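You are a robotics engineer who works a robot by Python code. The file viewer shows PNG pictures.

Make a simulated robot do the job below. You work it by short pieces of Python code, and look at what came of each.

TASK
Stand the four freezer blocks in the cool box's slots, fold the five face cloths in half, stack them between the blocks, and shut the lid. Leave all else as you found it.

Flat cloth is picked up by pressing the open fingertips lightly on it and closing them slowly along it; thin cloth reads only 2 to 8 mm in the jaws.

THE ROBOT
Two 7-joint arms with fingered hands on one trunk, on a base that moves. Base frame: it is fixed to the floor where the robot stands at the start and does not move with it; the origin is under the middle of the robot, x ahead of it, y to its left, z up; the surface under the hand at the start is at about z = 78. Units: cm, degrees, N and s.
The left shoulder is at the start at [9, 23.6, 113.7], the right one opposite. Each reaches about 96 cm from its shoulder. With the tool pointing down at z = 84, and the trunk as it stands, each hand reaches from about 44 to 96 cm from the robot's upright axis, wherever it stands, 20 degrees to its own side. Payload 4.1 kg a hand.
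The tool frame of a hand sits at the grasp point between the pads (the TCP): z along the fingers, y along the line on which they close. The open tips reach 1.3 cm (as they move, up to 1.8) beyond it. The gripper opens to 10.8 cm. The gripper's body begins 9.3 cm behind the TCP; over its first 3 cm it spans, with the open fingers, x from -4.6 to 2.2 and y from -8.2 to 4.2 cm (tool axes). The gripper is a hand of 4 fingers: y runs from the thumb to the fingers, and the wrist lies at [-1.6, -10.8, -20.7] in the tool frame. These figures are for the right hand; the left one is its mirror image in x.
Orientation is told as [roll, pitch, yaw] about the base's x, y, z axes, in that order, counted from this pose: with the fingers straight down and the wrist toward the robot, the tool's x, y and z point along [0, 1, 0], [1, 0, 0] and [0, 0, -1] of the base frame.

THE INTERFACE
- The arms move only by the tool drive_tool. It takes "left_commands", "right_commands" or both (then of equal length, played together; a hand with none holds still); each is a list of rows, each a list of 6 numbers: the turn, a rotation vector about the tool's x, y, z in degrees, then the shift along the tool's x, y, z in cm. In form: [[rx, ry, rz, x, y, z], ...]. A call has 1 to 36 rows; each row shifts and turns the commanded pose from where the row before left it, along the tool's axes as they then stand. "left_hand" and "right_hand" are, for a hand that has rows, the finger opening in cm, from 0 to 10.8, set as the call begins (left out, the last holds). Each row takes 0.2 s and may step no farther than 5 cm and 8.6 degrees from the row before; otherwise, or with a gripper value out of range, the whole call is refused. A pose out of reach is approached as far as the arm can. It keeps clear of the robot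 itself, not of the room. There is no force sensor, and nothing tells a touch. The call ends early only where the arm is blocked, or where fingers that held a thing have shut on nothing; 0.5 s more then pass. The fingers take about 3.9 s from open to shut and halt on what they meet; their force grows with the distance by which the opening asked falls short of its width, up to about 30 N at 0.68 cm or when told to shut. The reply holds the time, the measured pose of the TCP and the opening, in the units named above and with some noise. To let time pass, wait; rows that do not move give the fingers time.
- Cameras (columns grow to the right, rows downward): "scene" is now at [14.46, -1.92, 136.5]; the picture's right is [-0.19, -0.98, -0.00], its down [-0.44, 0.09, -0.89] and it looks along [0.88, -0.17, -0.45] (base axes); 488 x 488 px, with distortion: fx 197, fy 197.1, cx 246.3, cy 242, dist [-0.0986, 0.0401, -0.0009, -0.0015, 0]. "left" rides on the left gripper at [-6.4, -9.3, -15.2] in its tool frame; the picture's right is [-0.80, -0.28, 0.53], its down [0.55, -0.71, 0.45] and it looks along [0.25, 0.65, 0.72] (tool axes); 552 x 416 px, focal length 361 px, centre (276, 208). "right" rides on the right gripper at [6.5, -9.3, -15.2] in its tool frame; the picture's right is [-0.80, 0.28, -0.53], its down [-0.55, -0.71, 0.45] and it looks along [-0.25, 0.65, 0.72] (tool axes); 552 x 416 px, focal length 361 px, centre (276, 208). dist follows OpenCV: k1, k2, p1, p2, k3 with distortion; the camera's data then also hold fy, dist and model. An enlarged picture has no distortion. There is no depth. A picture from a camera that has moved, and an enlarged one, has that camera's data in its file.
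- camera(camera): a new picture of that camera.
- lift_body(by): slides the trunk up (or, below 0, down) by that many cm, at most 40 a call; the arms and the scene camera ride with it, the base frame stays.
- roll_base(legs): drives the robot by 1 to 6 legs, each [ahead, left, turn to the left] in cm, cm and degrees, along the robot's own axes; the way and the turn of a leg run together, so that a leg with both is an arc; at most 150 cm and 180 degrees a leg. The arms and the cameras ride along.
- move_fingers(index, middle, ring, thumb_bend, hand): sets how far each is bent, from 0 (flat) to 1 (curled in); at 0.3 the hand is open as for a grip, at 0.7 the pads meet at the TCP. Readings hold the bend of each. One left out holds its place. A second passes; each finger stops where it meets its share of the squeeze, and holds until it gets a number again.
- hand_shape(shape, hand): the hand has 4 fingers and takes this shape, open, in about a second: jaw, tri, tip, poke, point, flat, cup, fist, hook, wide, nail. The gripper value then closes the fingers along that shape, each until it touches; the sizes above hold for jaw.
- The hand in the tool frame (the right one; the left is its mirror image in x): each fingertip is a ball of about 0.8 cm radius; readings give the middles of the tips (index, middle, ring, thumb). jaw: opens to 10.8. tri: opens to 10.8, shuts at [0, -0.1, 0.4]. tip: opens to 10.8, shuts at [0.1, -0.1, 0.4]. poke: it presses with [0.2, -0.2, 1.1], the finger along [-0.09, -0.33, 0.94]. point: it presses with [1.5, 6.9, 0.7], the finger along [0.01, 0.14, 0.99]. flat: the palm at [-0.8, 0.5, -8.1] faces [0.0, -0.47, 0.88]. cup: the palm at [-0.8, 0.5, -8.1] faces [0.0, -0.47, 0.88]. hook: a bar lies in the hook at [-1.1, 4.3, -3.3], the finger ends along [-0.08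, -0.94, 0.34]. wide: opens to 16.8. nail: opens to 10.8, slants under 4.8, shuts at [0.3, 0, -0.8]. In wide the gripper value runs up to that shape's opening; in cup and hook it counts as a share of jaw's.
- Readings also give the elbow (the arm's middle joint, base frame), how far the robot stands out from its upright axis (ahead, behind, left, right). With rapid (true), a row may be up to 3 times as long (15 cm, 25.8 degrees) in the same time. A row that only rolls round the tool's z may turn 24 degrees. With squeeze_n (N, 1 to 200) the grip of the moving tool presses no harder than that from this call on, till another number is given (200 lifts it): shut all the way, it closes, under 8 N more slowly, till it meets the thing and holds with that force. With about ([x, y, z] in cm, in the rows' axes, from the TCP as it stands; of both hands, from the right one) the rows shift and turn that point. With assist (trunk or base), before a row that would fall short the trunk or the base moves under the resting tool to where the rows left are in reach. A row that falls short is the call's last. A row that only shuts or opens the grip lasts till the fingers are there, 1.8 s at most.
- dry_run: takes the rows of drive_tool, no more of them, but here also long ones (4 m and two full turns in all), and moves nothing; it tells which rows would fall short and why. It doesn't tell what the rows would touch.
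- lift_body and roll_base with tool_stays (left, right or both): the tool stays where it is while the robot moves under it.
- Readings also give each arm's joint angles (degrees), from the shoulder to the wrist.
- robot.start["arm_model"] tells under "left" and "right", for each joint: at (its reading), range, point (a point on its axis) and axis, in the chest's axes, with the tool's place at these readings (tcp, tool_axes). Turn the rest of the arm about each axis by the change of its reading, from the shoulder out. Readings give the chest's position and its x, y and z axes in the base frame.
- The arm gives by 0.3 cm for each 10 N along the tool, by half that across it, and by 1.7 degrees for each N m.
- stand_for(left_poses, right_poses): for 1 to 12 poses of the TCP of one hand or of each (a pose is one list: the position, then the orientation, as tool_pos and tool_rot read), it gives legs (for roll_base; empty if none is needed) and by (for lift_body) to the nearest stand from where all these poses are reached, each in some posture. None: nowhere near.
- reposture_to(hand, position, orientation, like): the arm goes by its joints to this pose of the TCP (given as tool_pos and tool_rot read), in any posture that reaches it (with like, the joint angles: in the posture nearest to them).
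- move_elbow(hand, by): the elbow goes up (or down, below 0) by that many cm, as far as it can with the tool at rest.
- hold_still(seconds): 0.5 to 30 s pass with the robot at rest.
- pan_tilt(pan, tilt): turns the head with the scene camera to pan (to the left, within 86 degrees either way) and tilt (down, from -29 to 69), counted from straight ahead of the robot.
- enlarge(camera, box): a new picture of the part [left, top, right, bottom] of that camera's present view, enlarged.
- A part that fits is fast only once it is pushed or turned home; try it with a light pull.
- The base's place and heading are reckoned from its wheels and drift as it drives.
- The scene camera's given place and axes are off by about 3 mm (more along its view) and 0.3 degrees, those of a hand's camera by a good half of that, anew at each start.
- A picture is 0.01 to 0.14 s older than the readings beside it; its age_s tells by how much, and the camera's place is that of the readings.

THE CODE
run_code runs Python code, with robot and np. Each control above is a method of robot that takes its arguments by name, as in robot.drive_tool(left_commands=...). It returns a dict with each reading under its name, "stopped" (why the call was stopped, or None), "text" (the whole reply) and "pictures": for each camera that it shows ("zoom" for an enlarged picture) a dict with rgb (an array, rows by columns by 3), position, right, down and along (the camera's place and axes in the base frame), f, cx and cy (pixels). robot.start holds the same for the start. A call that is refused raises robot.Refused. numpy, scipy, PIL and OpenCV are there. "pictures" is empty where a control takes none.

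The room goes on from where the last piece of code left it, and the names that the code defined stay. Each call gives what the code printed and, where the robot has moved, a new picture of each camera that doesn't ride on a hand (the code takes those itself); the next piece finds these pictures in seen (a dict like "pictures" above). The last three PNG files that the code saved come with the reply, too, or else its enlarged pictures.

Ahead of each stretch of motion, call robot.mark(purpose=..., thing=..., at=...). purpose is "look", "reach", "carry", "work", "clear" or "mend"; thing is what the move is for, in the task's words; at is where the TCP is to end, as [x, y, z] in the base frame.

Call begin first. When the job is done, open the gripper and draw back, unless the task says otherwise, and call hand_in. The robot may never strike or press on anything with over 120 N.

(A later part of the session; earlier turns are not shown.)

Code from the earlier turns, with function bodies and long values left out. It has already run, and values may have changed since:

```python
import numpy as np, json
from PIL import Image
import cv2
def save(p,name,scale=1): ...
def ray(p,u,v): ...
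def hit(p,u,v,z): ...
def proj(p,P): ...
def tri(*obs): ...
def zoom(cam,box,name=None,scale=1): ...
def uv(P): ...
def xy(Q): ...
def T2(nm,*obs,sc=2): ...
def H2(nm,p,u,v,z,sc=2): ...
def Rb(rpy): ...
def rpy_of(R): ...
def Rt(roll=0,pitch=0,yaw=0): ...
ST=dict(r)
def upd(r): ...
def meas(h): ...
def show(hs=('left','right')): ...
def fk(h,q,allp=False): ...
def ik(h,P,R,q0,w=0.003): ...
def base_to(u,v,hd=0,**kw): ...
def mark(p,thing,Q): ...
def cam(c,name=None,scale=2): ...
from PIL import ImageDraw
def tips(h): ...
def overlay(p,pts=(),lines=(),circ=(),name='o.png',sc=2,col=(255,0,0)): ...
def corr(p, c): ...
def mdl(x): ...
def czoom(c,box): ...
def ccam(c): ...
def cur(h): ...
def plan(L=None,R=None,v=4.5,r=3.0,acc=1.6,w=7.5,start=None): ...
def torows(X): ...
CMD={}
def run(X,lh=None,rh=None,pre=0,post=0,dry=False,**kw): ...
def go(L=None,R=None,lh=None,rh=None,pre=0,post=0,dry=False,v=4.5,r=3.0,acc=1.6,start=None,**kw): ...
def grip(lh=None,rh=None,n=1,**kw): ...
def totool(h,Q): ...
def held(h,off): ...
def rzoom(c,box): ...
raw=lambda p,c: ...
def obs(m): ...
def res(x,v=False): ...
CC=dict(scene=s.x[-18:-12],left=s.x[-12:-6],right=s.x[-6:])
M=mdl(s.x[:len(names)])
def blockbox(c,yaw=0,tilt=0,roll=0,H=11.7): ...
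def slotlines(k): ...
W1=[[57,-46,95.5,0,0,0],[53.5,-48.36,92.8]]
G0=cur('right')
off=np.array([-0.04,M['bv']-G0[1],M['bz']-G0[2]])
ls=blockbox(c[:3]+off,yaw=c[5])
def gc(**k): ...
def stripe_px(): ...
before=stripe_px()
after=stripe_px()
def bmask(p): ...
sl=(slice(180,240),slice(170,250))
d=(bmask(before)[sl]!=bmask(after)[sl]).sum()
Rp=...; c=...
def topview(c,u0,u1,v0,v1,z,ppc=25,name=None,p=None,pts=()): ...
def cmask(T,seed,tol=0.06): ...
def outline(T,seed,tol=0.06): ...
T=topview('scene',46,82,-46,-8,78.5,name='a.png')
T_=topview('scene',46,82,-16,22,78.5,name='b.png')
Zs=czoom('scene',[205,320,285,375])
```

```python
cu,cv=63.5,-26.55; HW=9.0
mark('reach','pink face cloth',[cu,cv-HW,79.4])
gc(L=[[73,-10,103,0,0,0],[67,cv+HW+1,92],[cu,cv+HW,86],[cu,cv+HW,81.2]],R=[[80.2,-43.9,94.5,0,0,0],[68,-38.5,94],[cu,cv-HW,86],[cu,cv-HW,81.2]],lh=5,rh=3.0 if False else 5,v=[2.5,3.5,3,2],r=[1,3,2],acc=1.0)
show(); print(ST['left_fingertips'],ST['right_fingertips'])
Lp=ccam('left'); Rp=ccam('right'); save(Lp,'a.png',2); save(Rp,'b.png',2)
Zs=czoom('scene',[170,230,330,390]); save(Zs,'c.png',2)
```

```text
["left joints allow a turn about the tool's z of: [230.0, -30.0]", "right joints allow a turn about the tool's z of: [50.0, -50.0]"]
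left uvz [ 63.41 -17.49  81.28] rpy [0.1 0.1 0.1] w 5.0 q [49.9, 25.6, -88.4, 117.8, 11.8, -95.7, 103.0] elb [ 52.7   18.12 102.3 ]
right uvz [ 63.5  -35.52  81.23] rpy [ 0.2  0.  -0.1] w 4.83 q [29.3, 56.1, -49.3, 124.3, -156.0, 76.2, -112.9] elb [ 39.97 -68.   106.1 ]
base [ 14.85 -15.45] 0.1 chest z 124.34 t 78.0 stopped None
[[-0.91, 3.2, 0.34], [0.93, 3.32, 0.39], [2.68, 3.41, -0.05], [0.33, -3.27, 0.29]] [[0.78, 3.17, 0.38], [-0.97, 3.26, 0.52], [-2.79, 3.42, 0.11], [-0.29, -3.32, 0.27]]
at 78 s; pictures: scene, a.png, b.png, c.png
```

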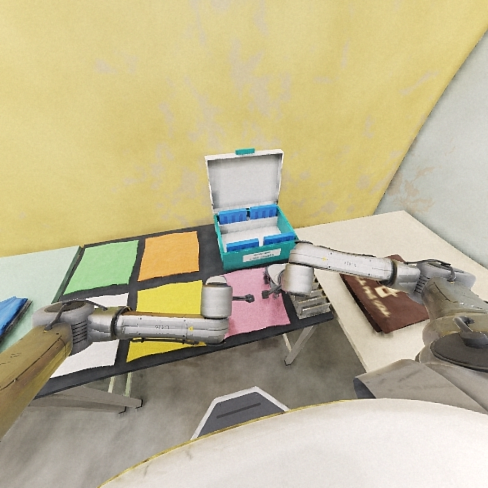

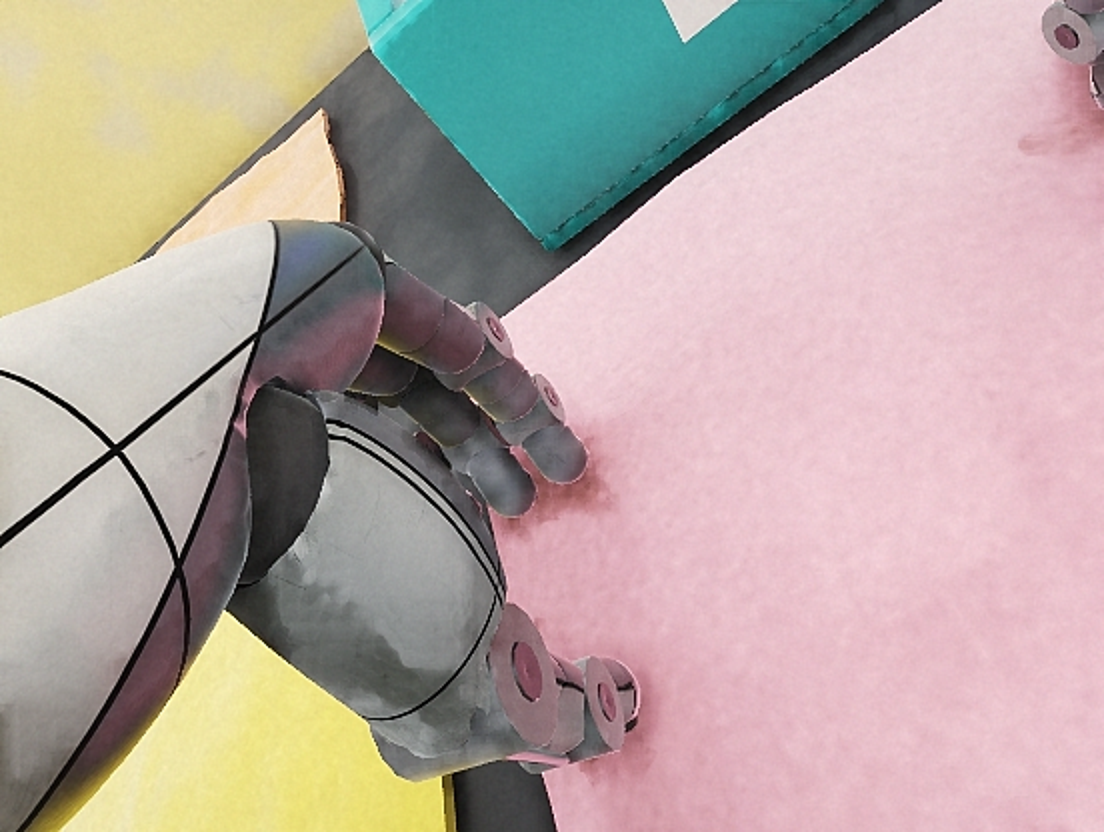

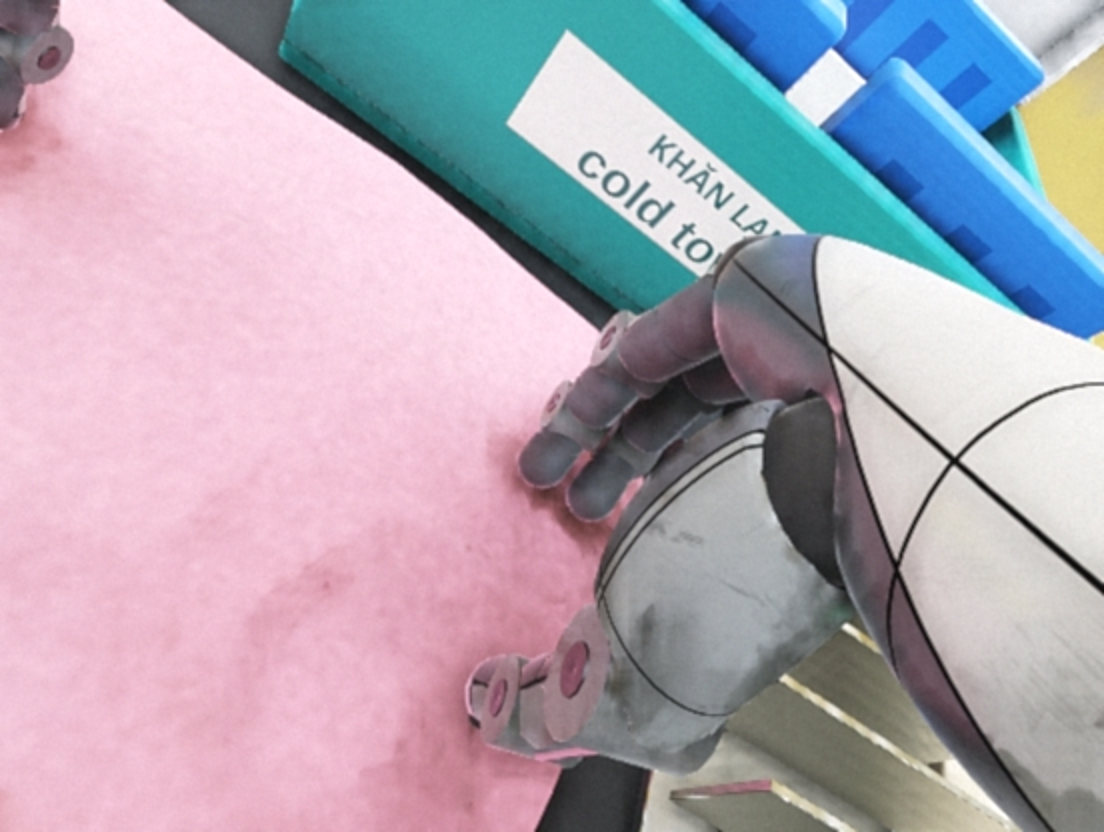

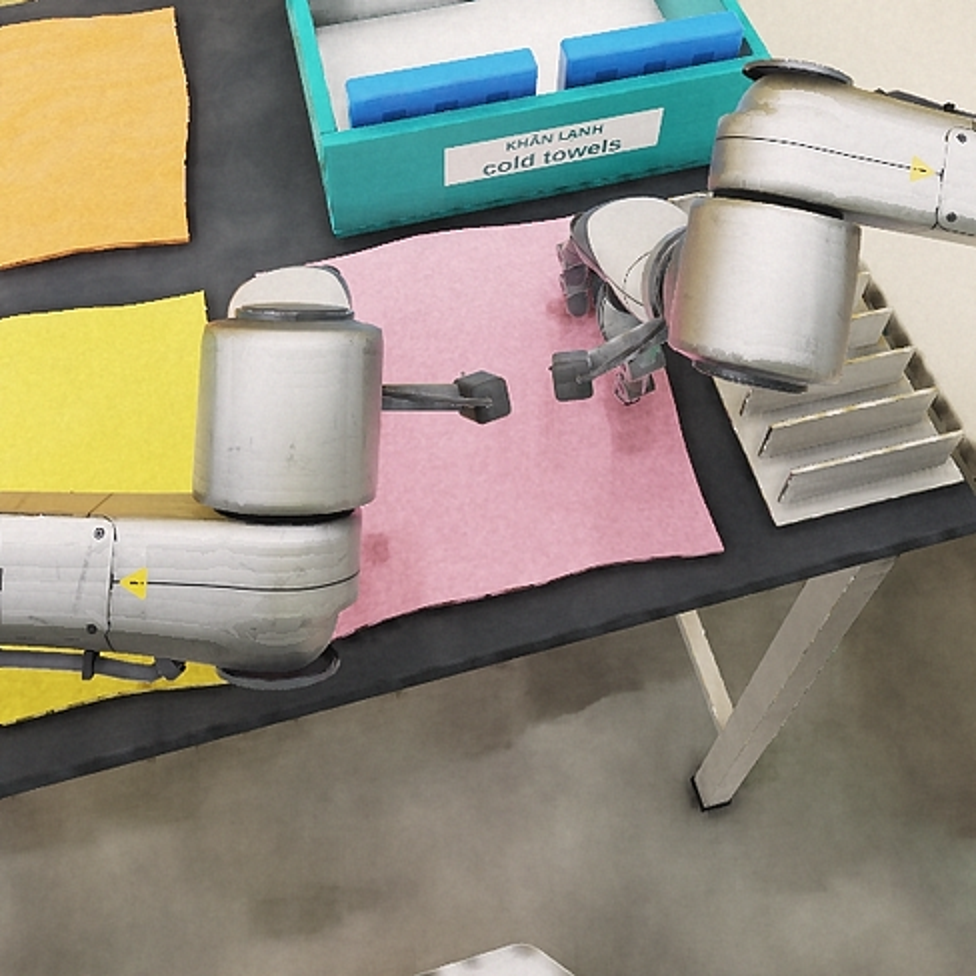

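```python
T2('box corner',(Lp,552,250),(Rp,281,57),(Zs,337,238))
T2('label BL',(Lp,686,43),(Rp,507,124),(Zs,445,186))
zs=79.45
gc(L=[[cu,cv+HW,zs]],R=[[cu,cv-HW,zs]],v=0.6)
show(); print(ST['left_fingertips'],ST['right_fingertips'])
```

```text
box corner [ 77.98 -20.25  78.23] [0.06, 0.06, 0.01]
label BL [ 77.87 -28.33  81.93] [0.05, 0.0, 0.05]
["left joints allow a turn about the tool's z of: [230.0, -30.0]", "right joints allow a turn about the tool's z of: [350.0, -50.0]"]
left uvz [ 63.45 -17.49  79.64] rpy [0.1 0.1 0.1] w 5.0 q [48.8, 25.2, -89.3, 115.6, 10.4, -93.8, 103.0] elb [ 52.21  18.02 101.6 ]
right uvz [ 63.54 -35.51  79.59] rpy [ 0.2  0.  -0.1] w 4.85 q [28.4, 55.3, -50.4, 122.6, -157.8, 74.6, -112.8] elb [ 39.65 -67.74 105.3 ]
base [ 14.85 -15.45] 0.1 chest z 124.35 t 79.1 stopped None
[[-0.91, 3.2, 0.34], [1.03, 3.22, 0.43], [2.68, 3.41, -0.05], [0.33, -3.27, 0.29]] [[0.78, 3.17, 0.38], [-0.98, 3.22, 0.42], [-2.79, 3.42, 0.11], [-0.29, -3.32, 0.27]]
at 79 s; pictures: scene
```

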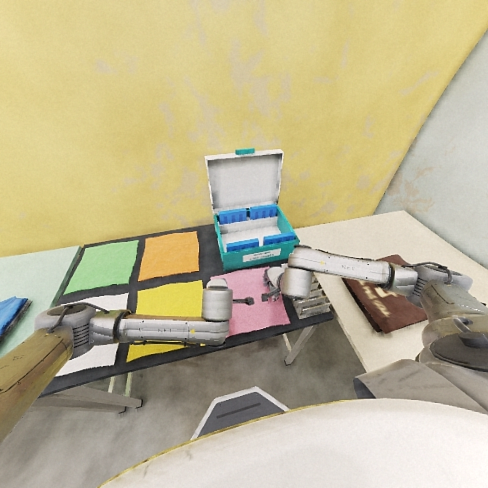

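```python
mark('work','pink face cloth',[cu,cv-HW,79.4])
gc(L=[[cu,cv+HW,79.35]],R=[[cu,cv-HW,79.35]],v=0.6,lh=0,rh=0,post=14,squeeze_n=7)
show(); print(ST['left_fingertips'],ST['right_fingertips'])
Lp=ccam('left'); Rp=ccam('right'); save(Lp,'a.png',2); save(Rp,'b.png',2)
Zs=czoom('scene',[200,250,320,370]); save(Zs,'c.png',2)
```

```text
["left joints allow a turn about the tool's z of: [230.0, -30.0]", "right joints allow a turn about the tool's z of: [350.0, -50.0]"]
left uvz [ 63.43 -17.54  79.79] rpy [0. 0. 0.] w 0.67 q [48.8, 25.2, -89.2, 115.7, 10.3, -93.9, 103.0] elb [ 52.21  18.02 101.6 ]
right uvz [ 63.52 -35.47  79.47] rpy [ 0.2 -0.1  0. ] w 2.16 q [28.2, 55.2, -50.5, 122.5, -158.2, 74.3, -112.7] elb [ 39.65 -67.74 105.3 ]
base [ 14.85 -15.45] 0.1 chest z 124.34 t 82.6 stopped None
[[-0.8, 1.03, 0.36], [1.01, 0.67, 0.47], [2.65, 0.44, 0.15], [-0.04, -1.28, 0.32]] [[0.76, 1.56, 0.4], [-1.01, 2.49, 0.36], [-2.71, 1.74, 0.08], [0.17, -0.54, 0.01]]
at 83 s; pictures: scene, a.png, b.png, c.png
```

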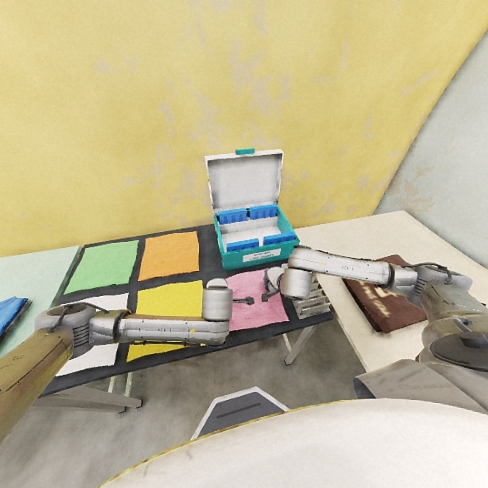

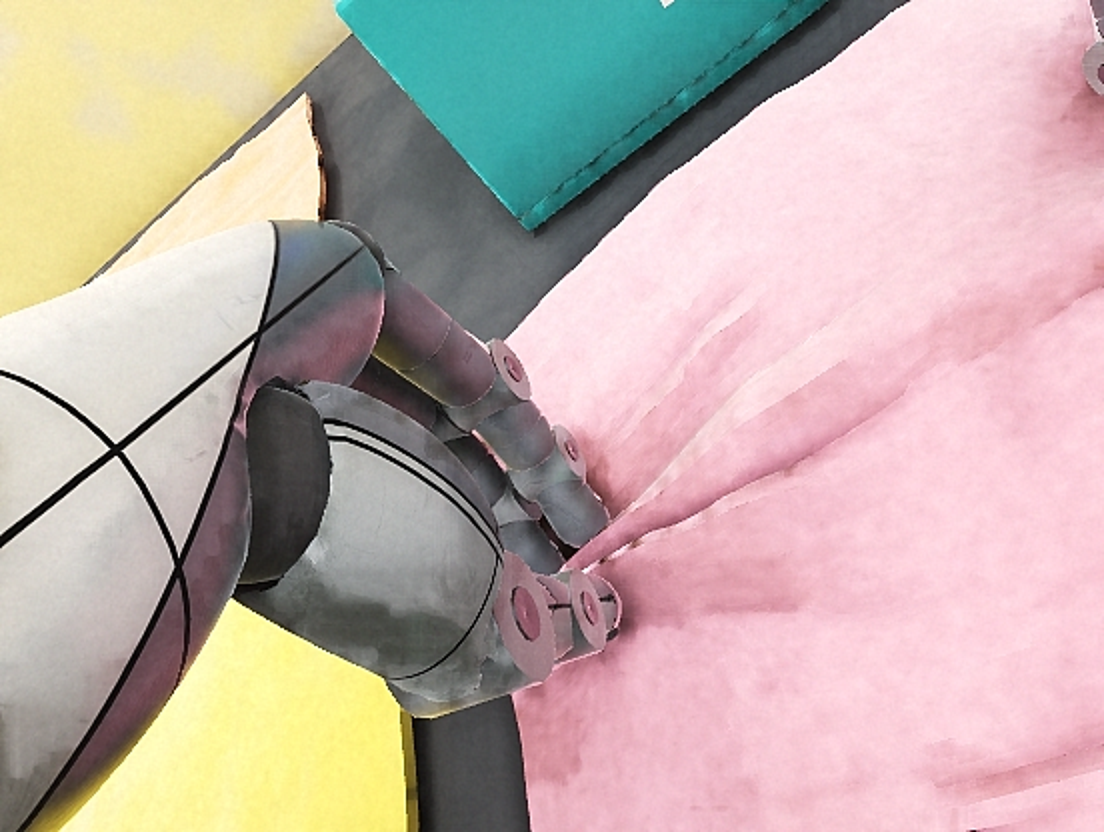

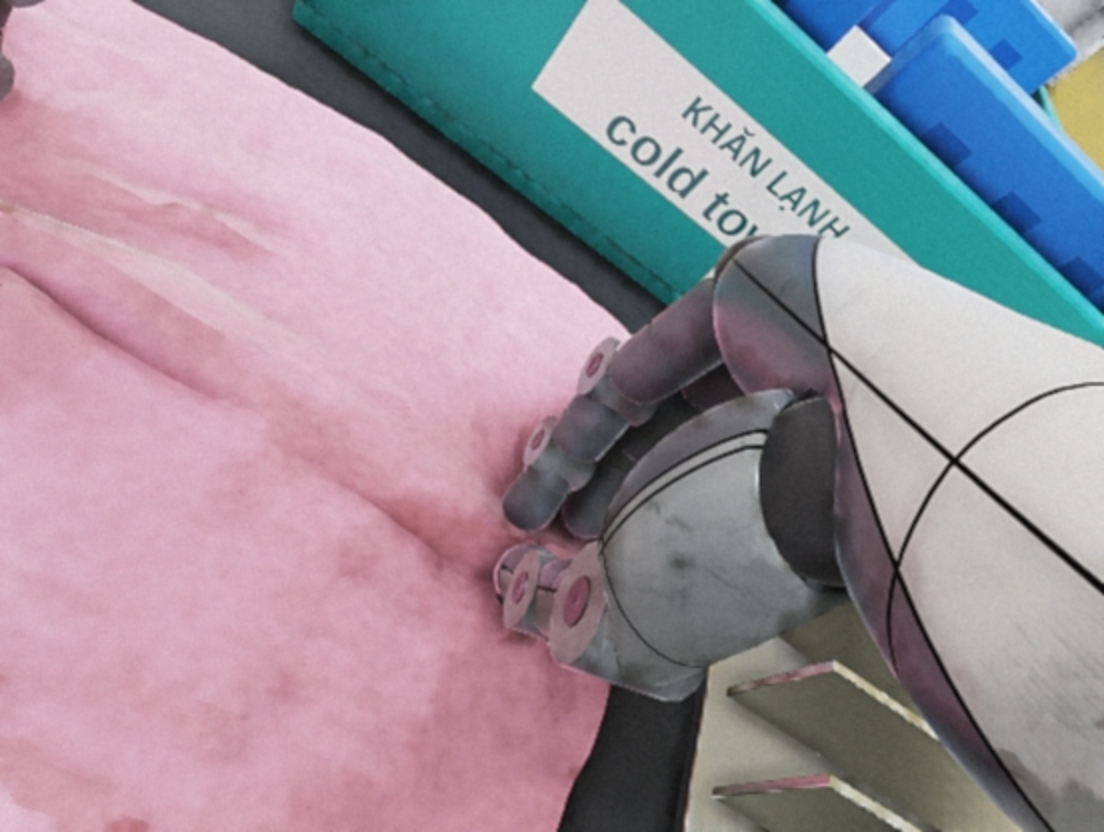

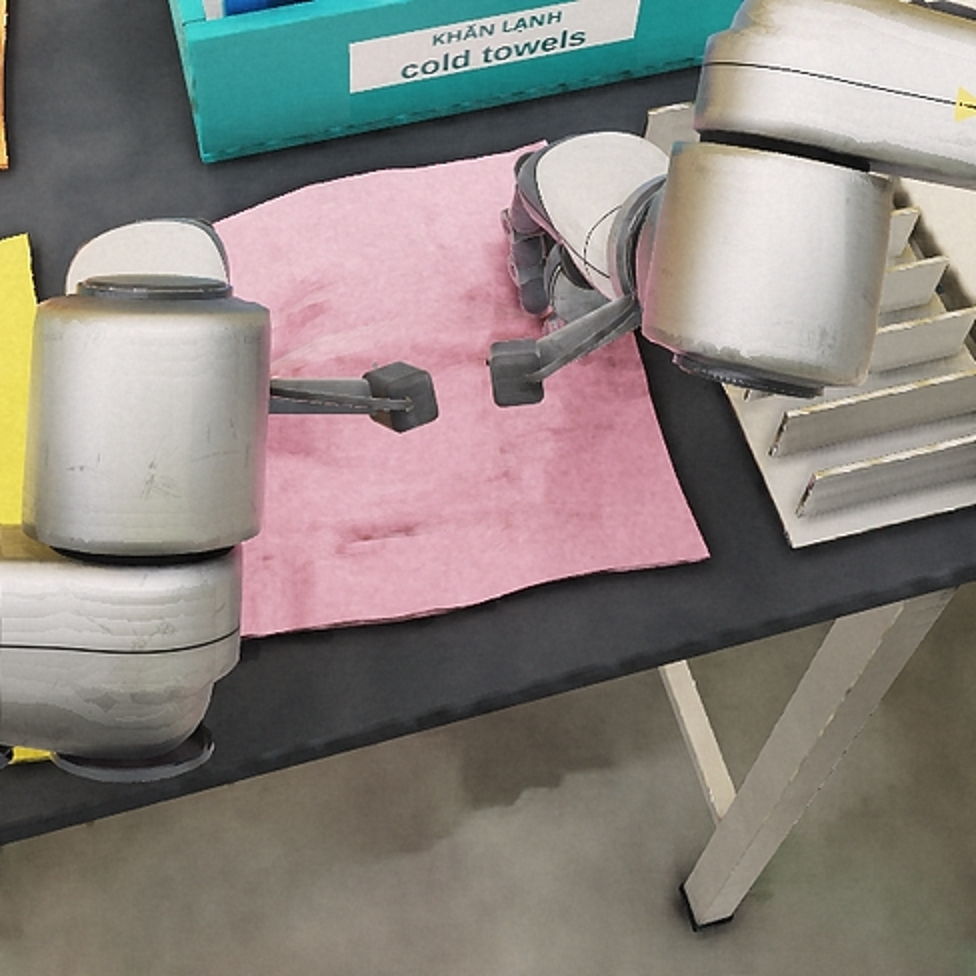

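```python
grip(lh=0,rh=0,n=4,squeeze_n=25)
show(); print(ST['left_fingertips'],ST['right_fingertips'])
Lp=czoom('left',[200,200,400,350]); Rp=czoom('right',[150,200,350,350]); save(Lp,'a.png',2); save(Rp,'b.png',2)
T=topview('scene',46,82,-46,-8,78.5,name='c.png')
```

```text
left uvz [ 63.4  -17.53  79.79] rpy [0.1 0.  0.1] w 0.02 q [48.8, 25.1, -89.2, 115.7, 10.4, -94.0, 103.0] elb [ 52.21  18.02 101.6 ]
right uvz [ 63.47 -35.49  79.5 ] rpy [ 0.2 -0.1  0. ] w 1.43 q [28.2, 55.2, -50.5, 122.6, -158.1, 74.4, -112.7] elb [ 39.65 -67.74 105.3 ]
base [ 14.85 -15.45] 0.1 chest z 124.35 t 83.9 stopped None
[[-0.87, 0.83, 0.32], [0.77, 0.72, 0.6], [2.67, 0.1, 0.15], [-0.12, -0.84, 0.21]] [[0.94, 1.5, 0.43], [-1.06, 2.01, 0.28], [-2.72, 1.49, 0.01], [0.31, 0.09, -0.11]]
at 84 s; pictures: scene, a.png, b.png, c.png
```

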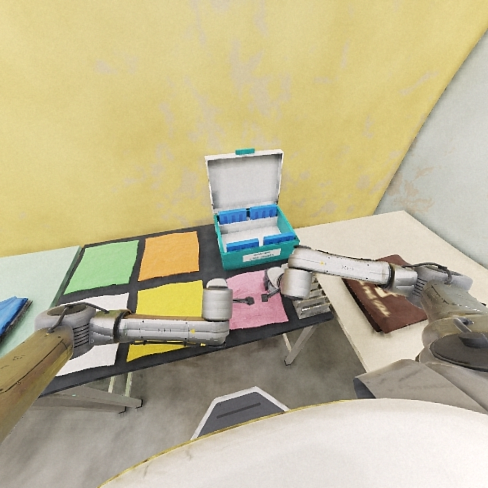

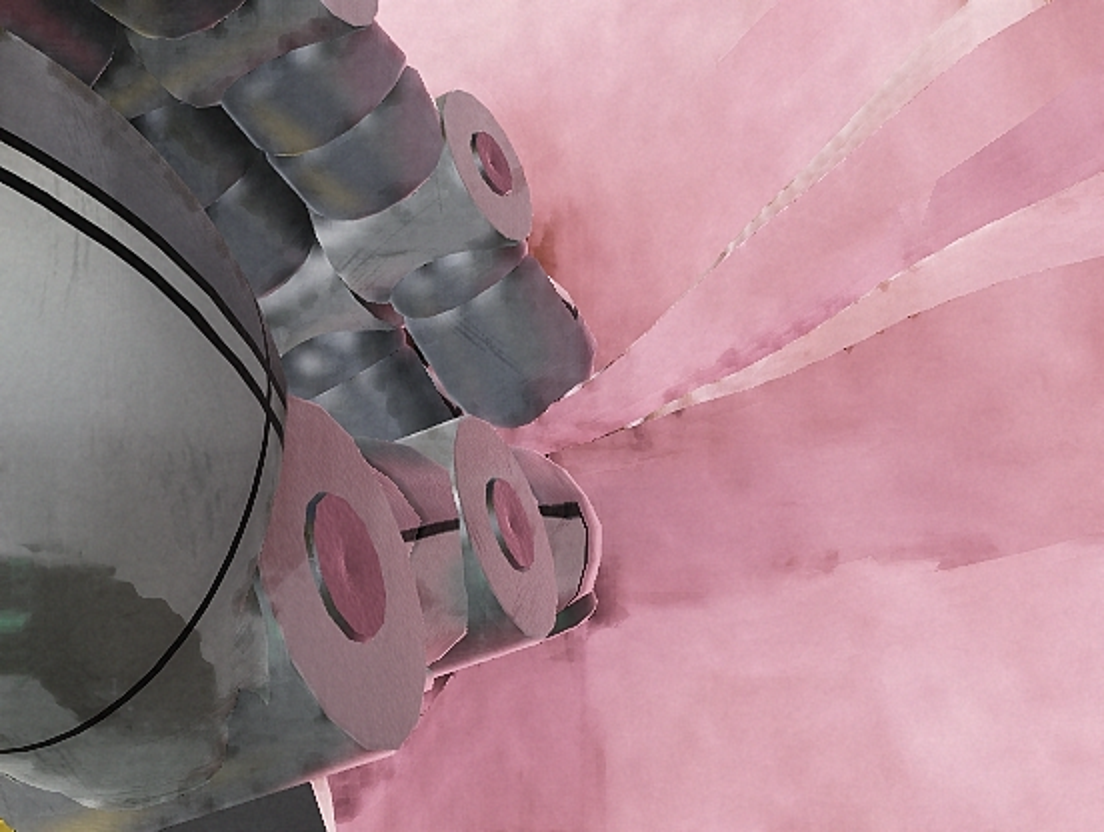

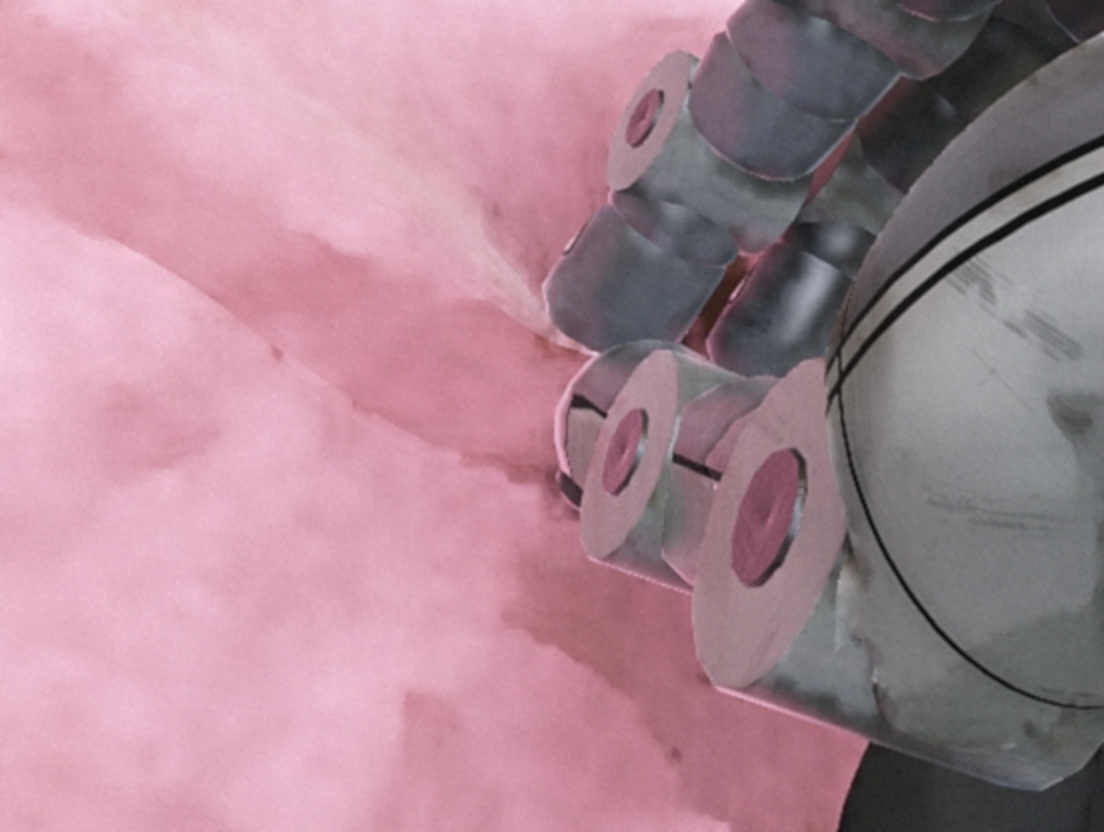

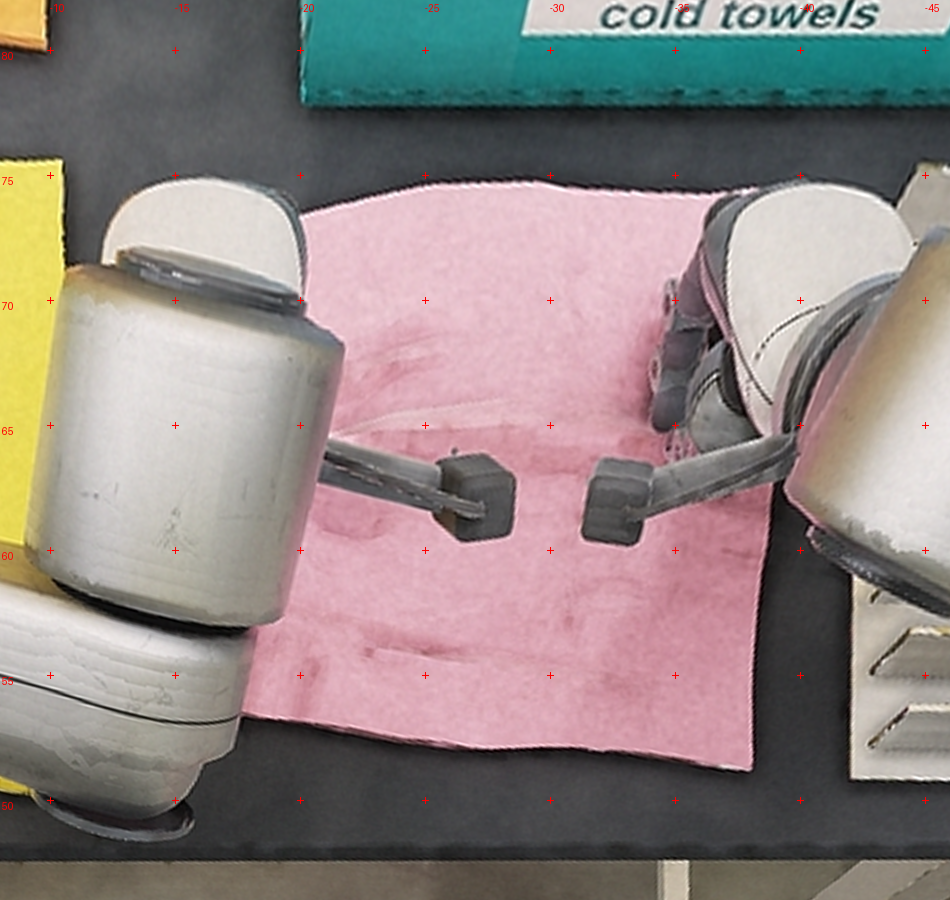

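```python
gc(L=[[cu,cv+HW,82.5]],R=[[cu,cv-HW,82.5]],v=1.0)
show(); print(ST['left_fingertips'],ST['right_fingertips'])
Lp=ccam('left'); Rp=ccam('right'); save(Lp,'a.png',2); save(Rp,'b.png',2)
Zs=czoom('scene',[200,250,320,370]); save(Zs,'c.png',2)
```

```text
["left joints allow a turn about the tool's z of: [230.0, -60.0]", "right joints allow a turn about the tool's z of: [350.0, -50.0]"]
left uvz [ 63.43 -17.49  82.64] rpy [0.1 0.1 0.1] w 0.0 q [50.5, 25.7, -87.4, 119.3, 12.9, -97.2, 102.6] elb [ 53.01  18.08 102.8 ]
right uvz [ 63.58 -35.49  82.5 ] rpy [0.2 0.  0. ] w 0.88 q [29.7, 56.4, -48.2, 125.3, -154.7, 77.5, -113.4] elb [ 40.24 -68.13 106.5 ]
base [ 14.85 -15.45] 0.1 chest z 124.45 t 85.9 stopped None
[[-0.87, 0.83, 0.32], [0.57, 0.82, 0.82], [2.65, -0.01, 0.06], [-0.16, -0.72, 0.35]] [[0.91, 1.46, 0.43], [-1.13, 1.49, 0.21], [-2.75, 1.21, 0.0], [0.44, 0.58, -0.09]]
at 86 s; pictures: scene, a.png, b.png, c.png
```

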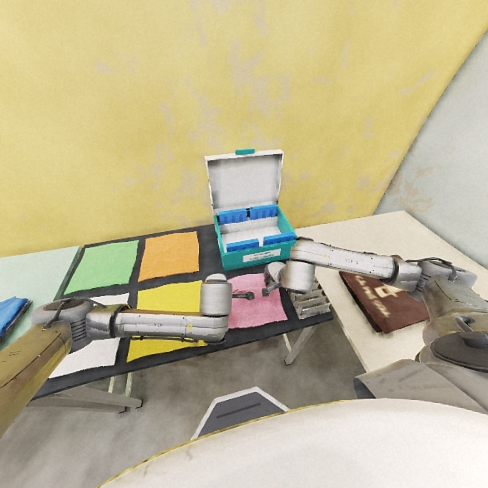

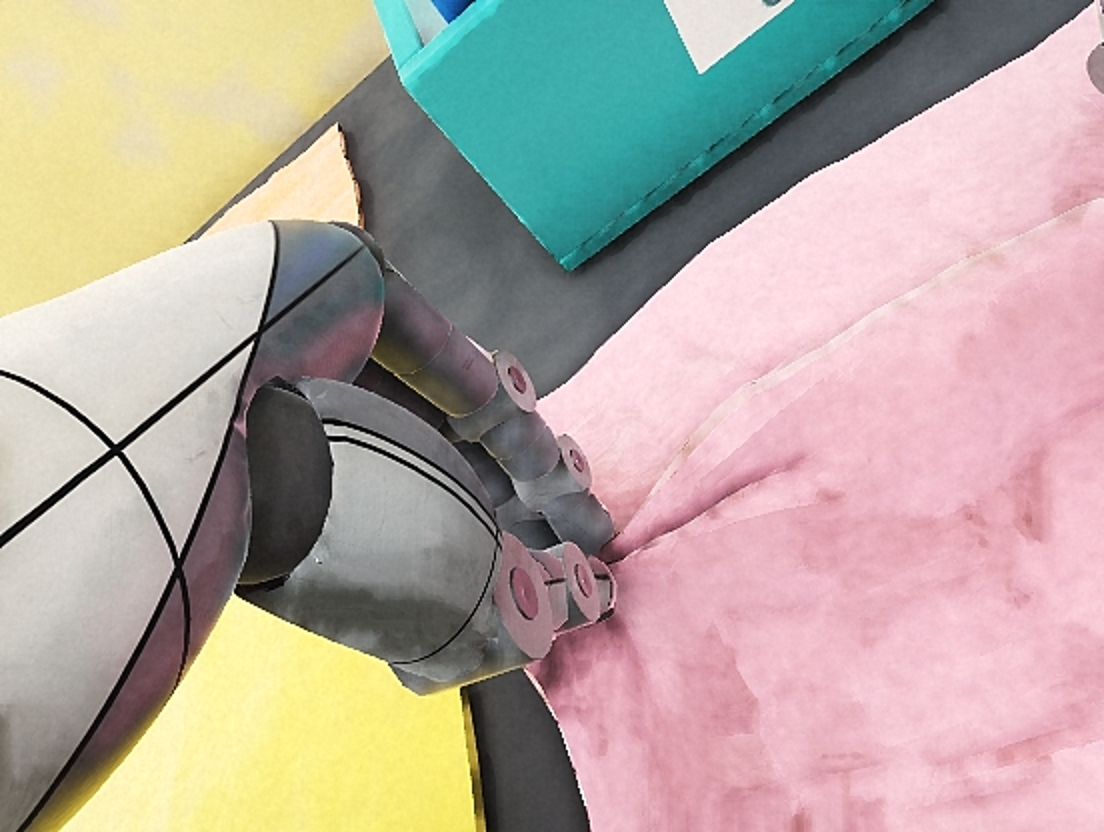

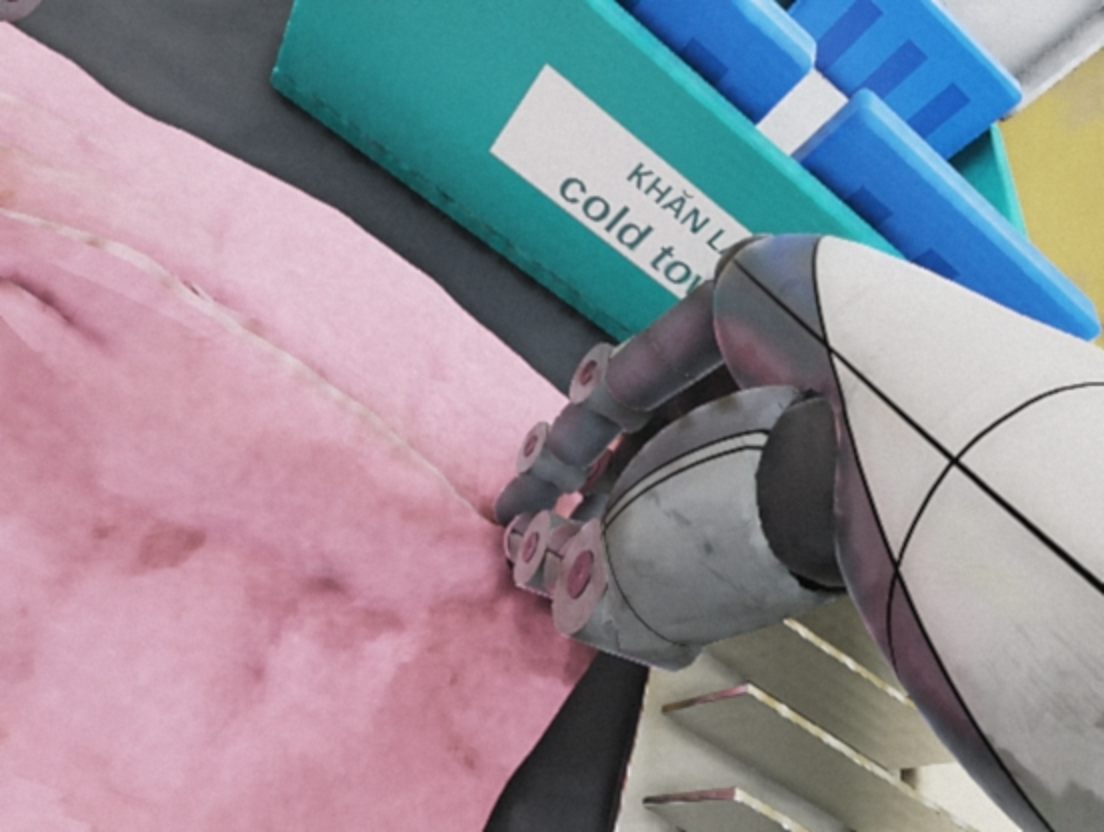

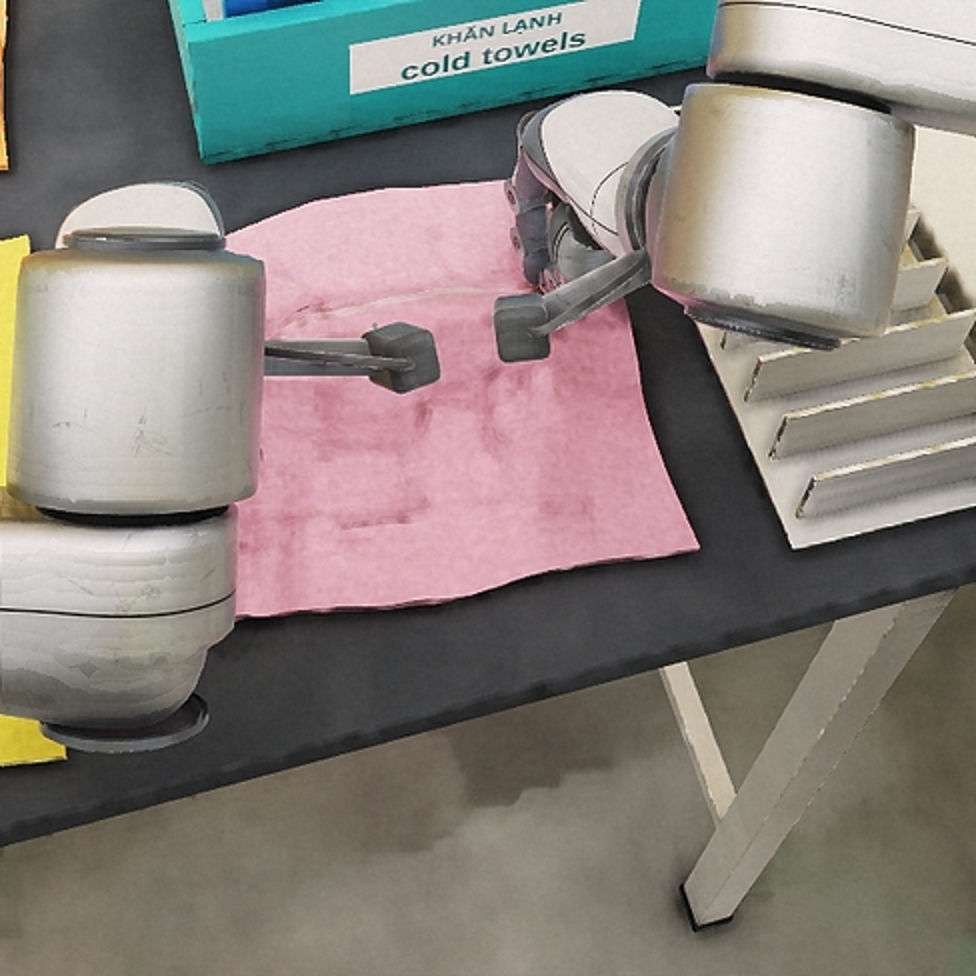

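```python
mark('mend','pink face cloth',[63,cv-HW,79.4])
gc(R=[[cu-0.3,cv-HW,80.4,0,-1.5,0]],v=0.8,rh=5.5,post=3)
show(['right']); print(ST['right_fingertips'])
Rp=ccam('right'); save(Rp,'a.png',2)
T=topview('scene',46,82,-46,-8,78.5,name='b.png')
Lp=ccam('left'); save(Lp,'c.png',2)
```

```text
["right joints allow a turn about the tool's z of: [30.0, -50.0]"]
right uvz [ 63.25 -35.49  80.36] rpy [ 0.4 -1.6  0. ] w 5.42 q [27.4, 55.7, -49.6, 124.7, -159.5, 75.0, -112.2] elb [ 39.08 -68.02 105.4 ]
base [ 14.85 -15.45] 0.1 chest z 124.45 t 87.6 stopped None
[[0.8, 3.48, 0.39], [-1.0, 3.44, 0.4], [-2.73, 3.48, 0.0], [-0.3, -3.65, 0.28]]
at 88 s; pictures: scene, a.png, b.png, c.png
```

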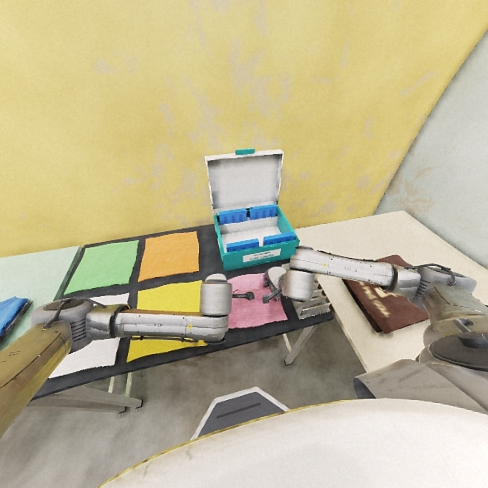

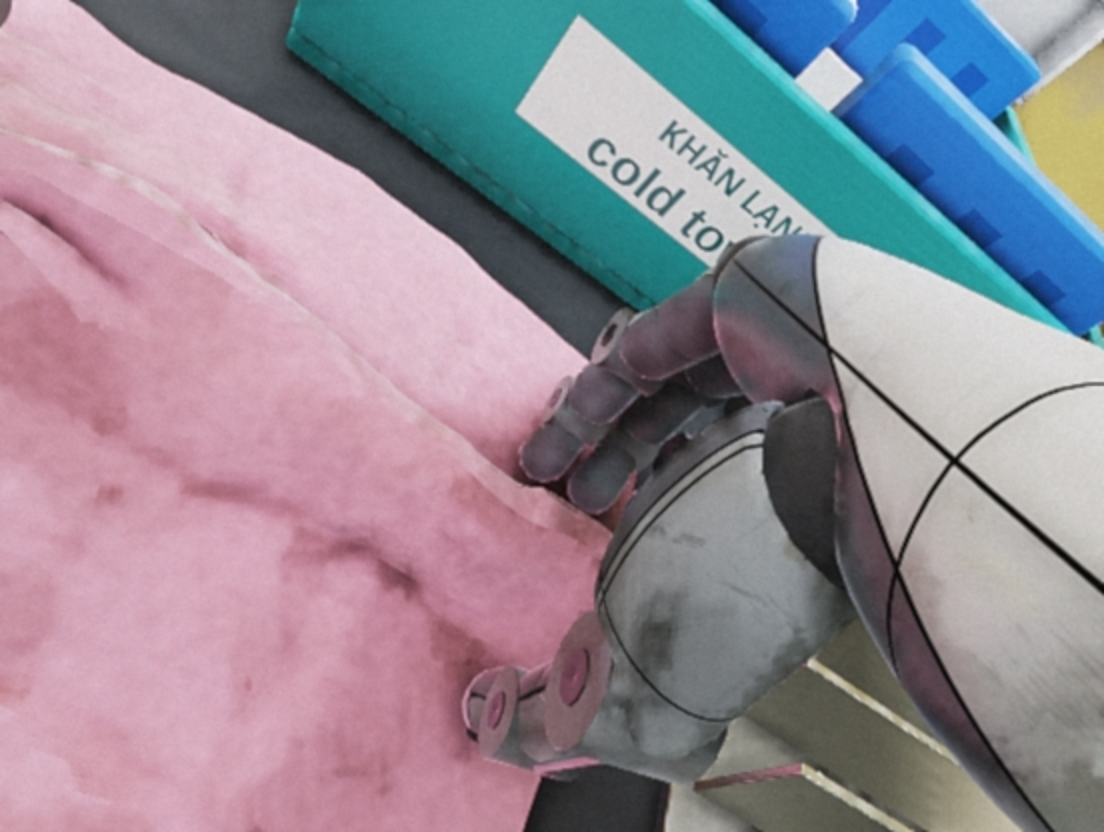

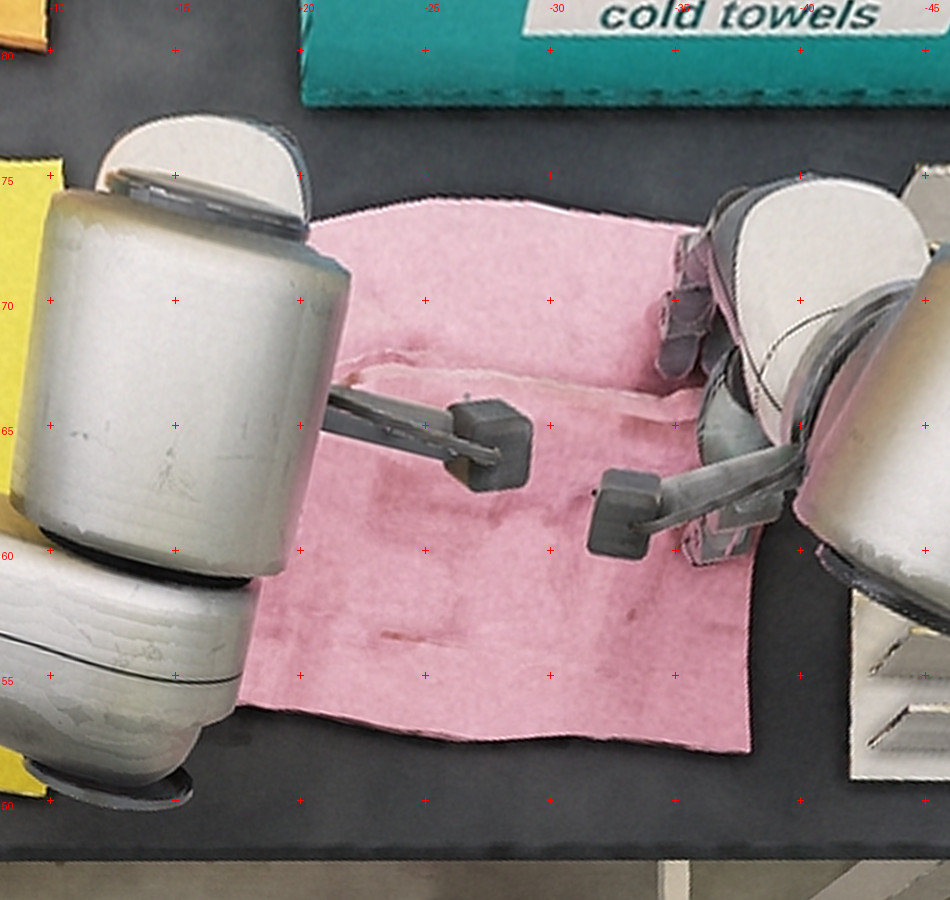

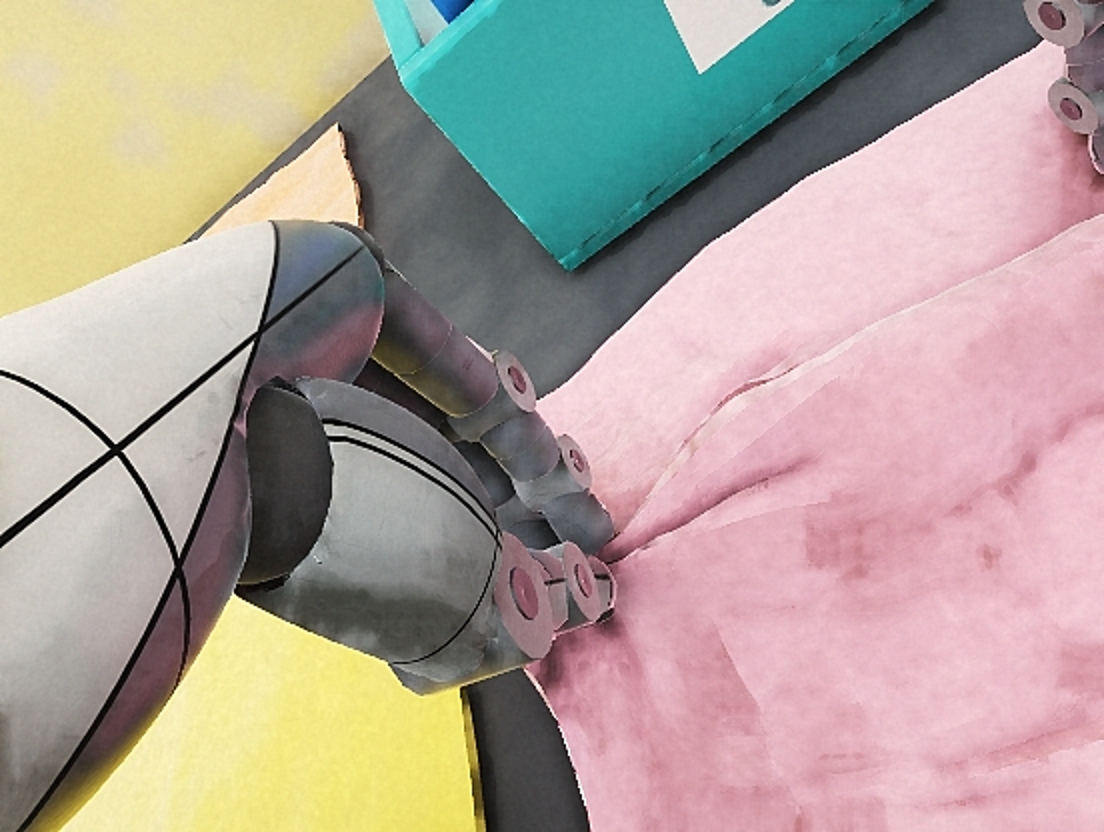

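```python
gc(R=[[63.15,cv-HW,79.3,0,-1.5,0]],v=0.6)
show(['right']); print(ST['right_fingertips'])
grip(rh=9.3,n=2,squeeze_n=200)
show(['right']); print(ST['right_fingertips'])
gc(R=[[63.15,cv-HW,80.6,0,-1.5,0]],v=0.8)
Rp=ccam('right'); save(Rp,'a.png',2)
T=topview('scene',46,82,-46,-8,78.5,name='b.png')
```

```text
["right joints allow a turn about the tool's z of: [30.0, -50.0]"]
right uvz [ 63.23 -35.49  79.52] rpy [ 0.3 -1.6  0.1] w 5.46 q [27.0, 55.3, -50.2, 123.7, -160.4, 74.1, -112.2] elb [ 38.94 -67.85 105.1 ]
base [ 14.85 -15.45] 0.1 chest z 124.46 t 88.5 stopped None
[[0.8, 3.48, 0.39], [-1.0, 3.44, 0.4], [-2.73, 3.48, 0.0], [-0.3, -3.65, 0.28]]
right uvz [ 62.86 -35.47  79.63] rpy [ 0.4 -1.1  0. ] w 5.17 q [27.0, 55.3, -50.2, 123.8, -159.8, 74.3, -112.3] elb [ 38.94 -67.85 105.1 ]
base [ 14.84 -15.45] 0.1 chest z 124.47 t 90.0 stopped None
[[0.75, 3.49, 0.51], [-1.03, 4.91, 0.41], [-2.69, 5.08, -0.08], [-0.31, -3.39, 0.45]]
["right joints allow a turn about the tool's z of: [30.0, -50.0]"]
at 92 s; pictures: scene, a.png, b.png
```

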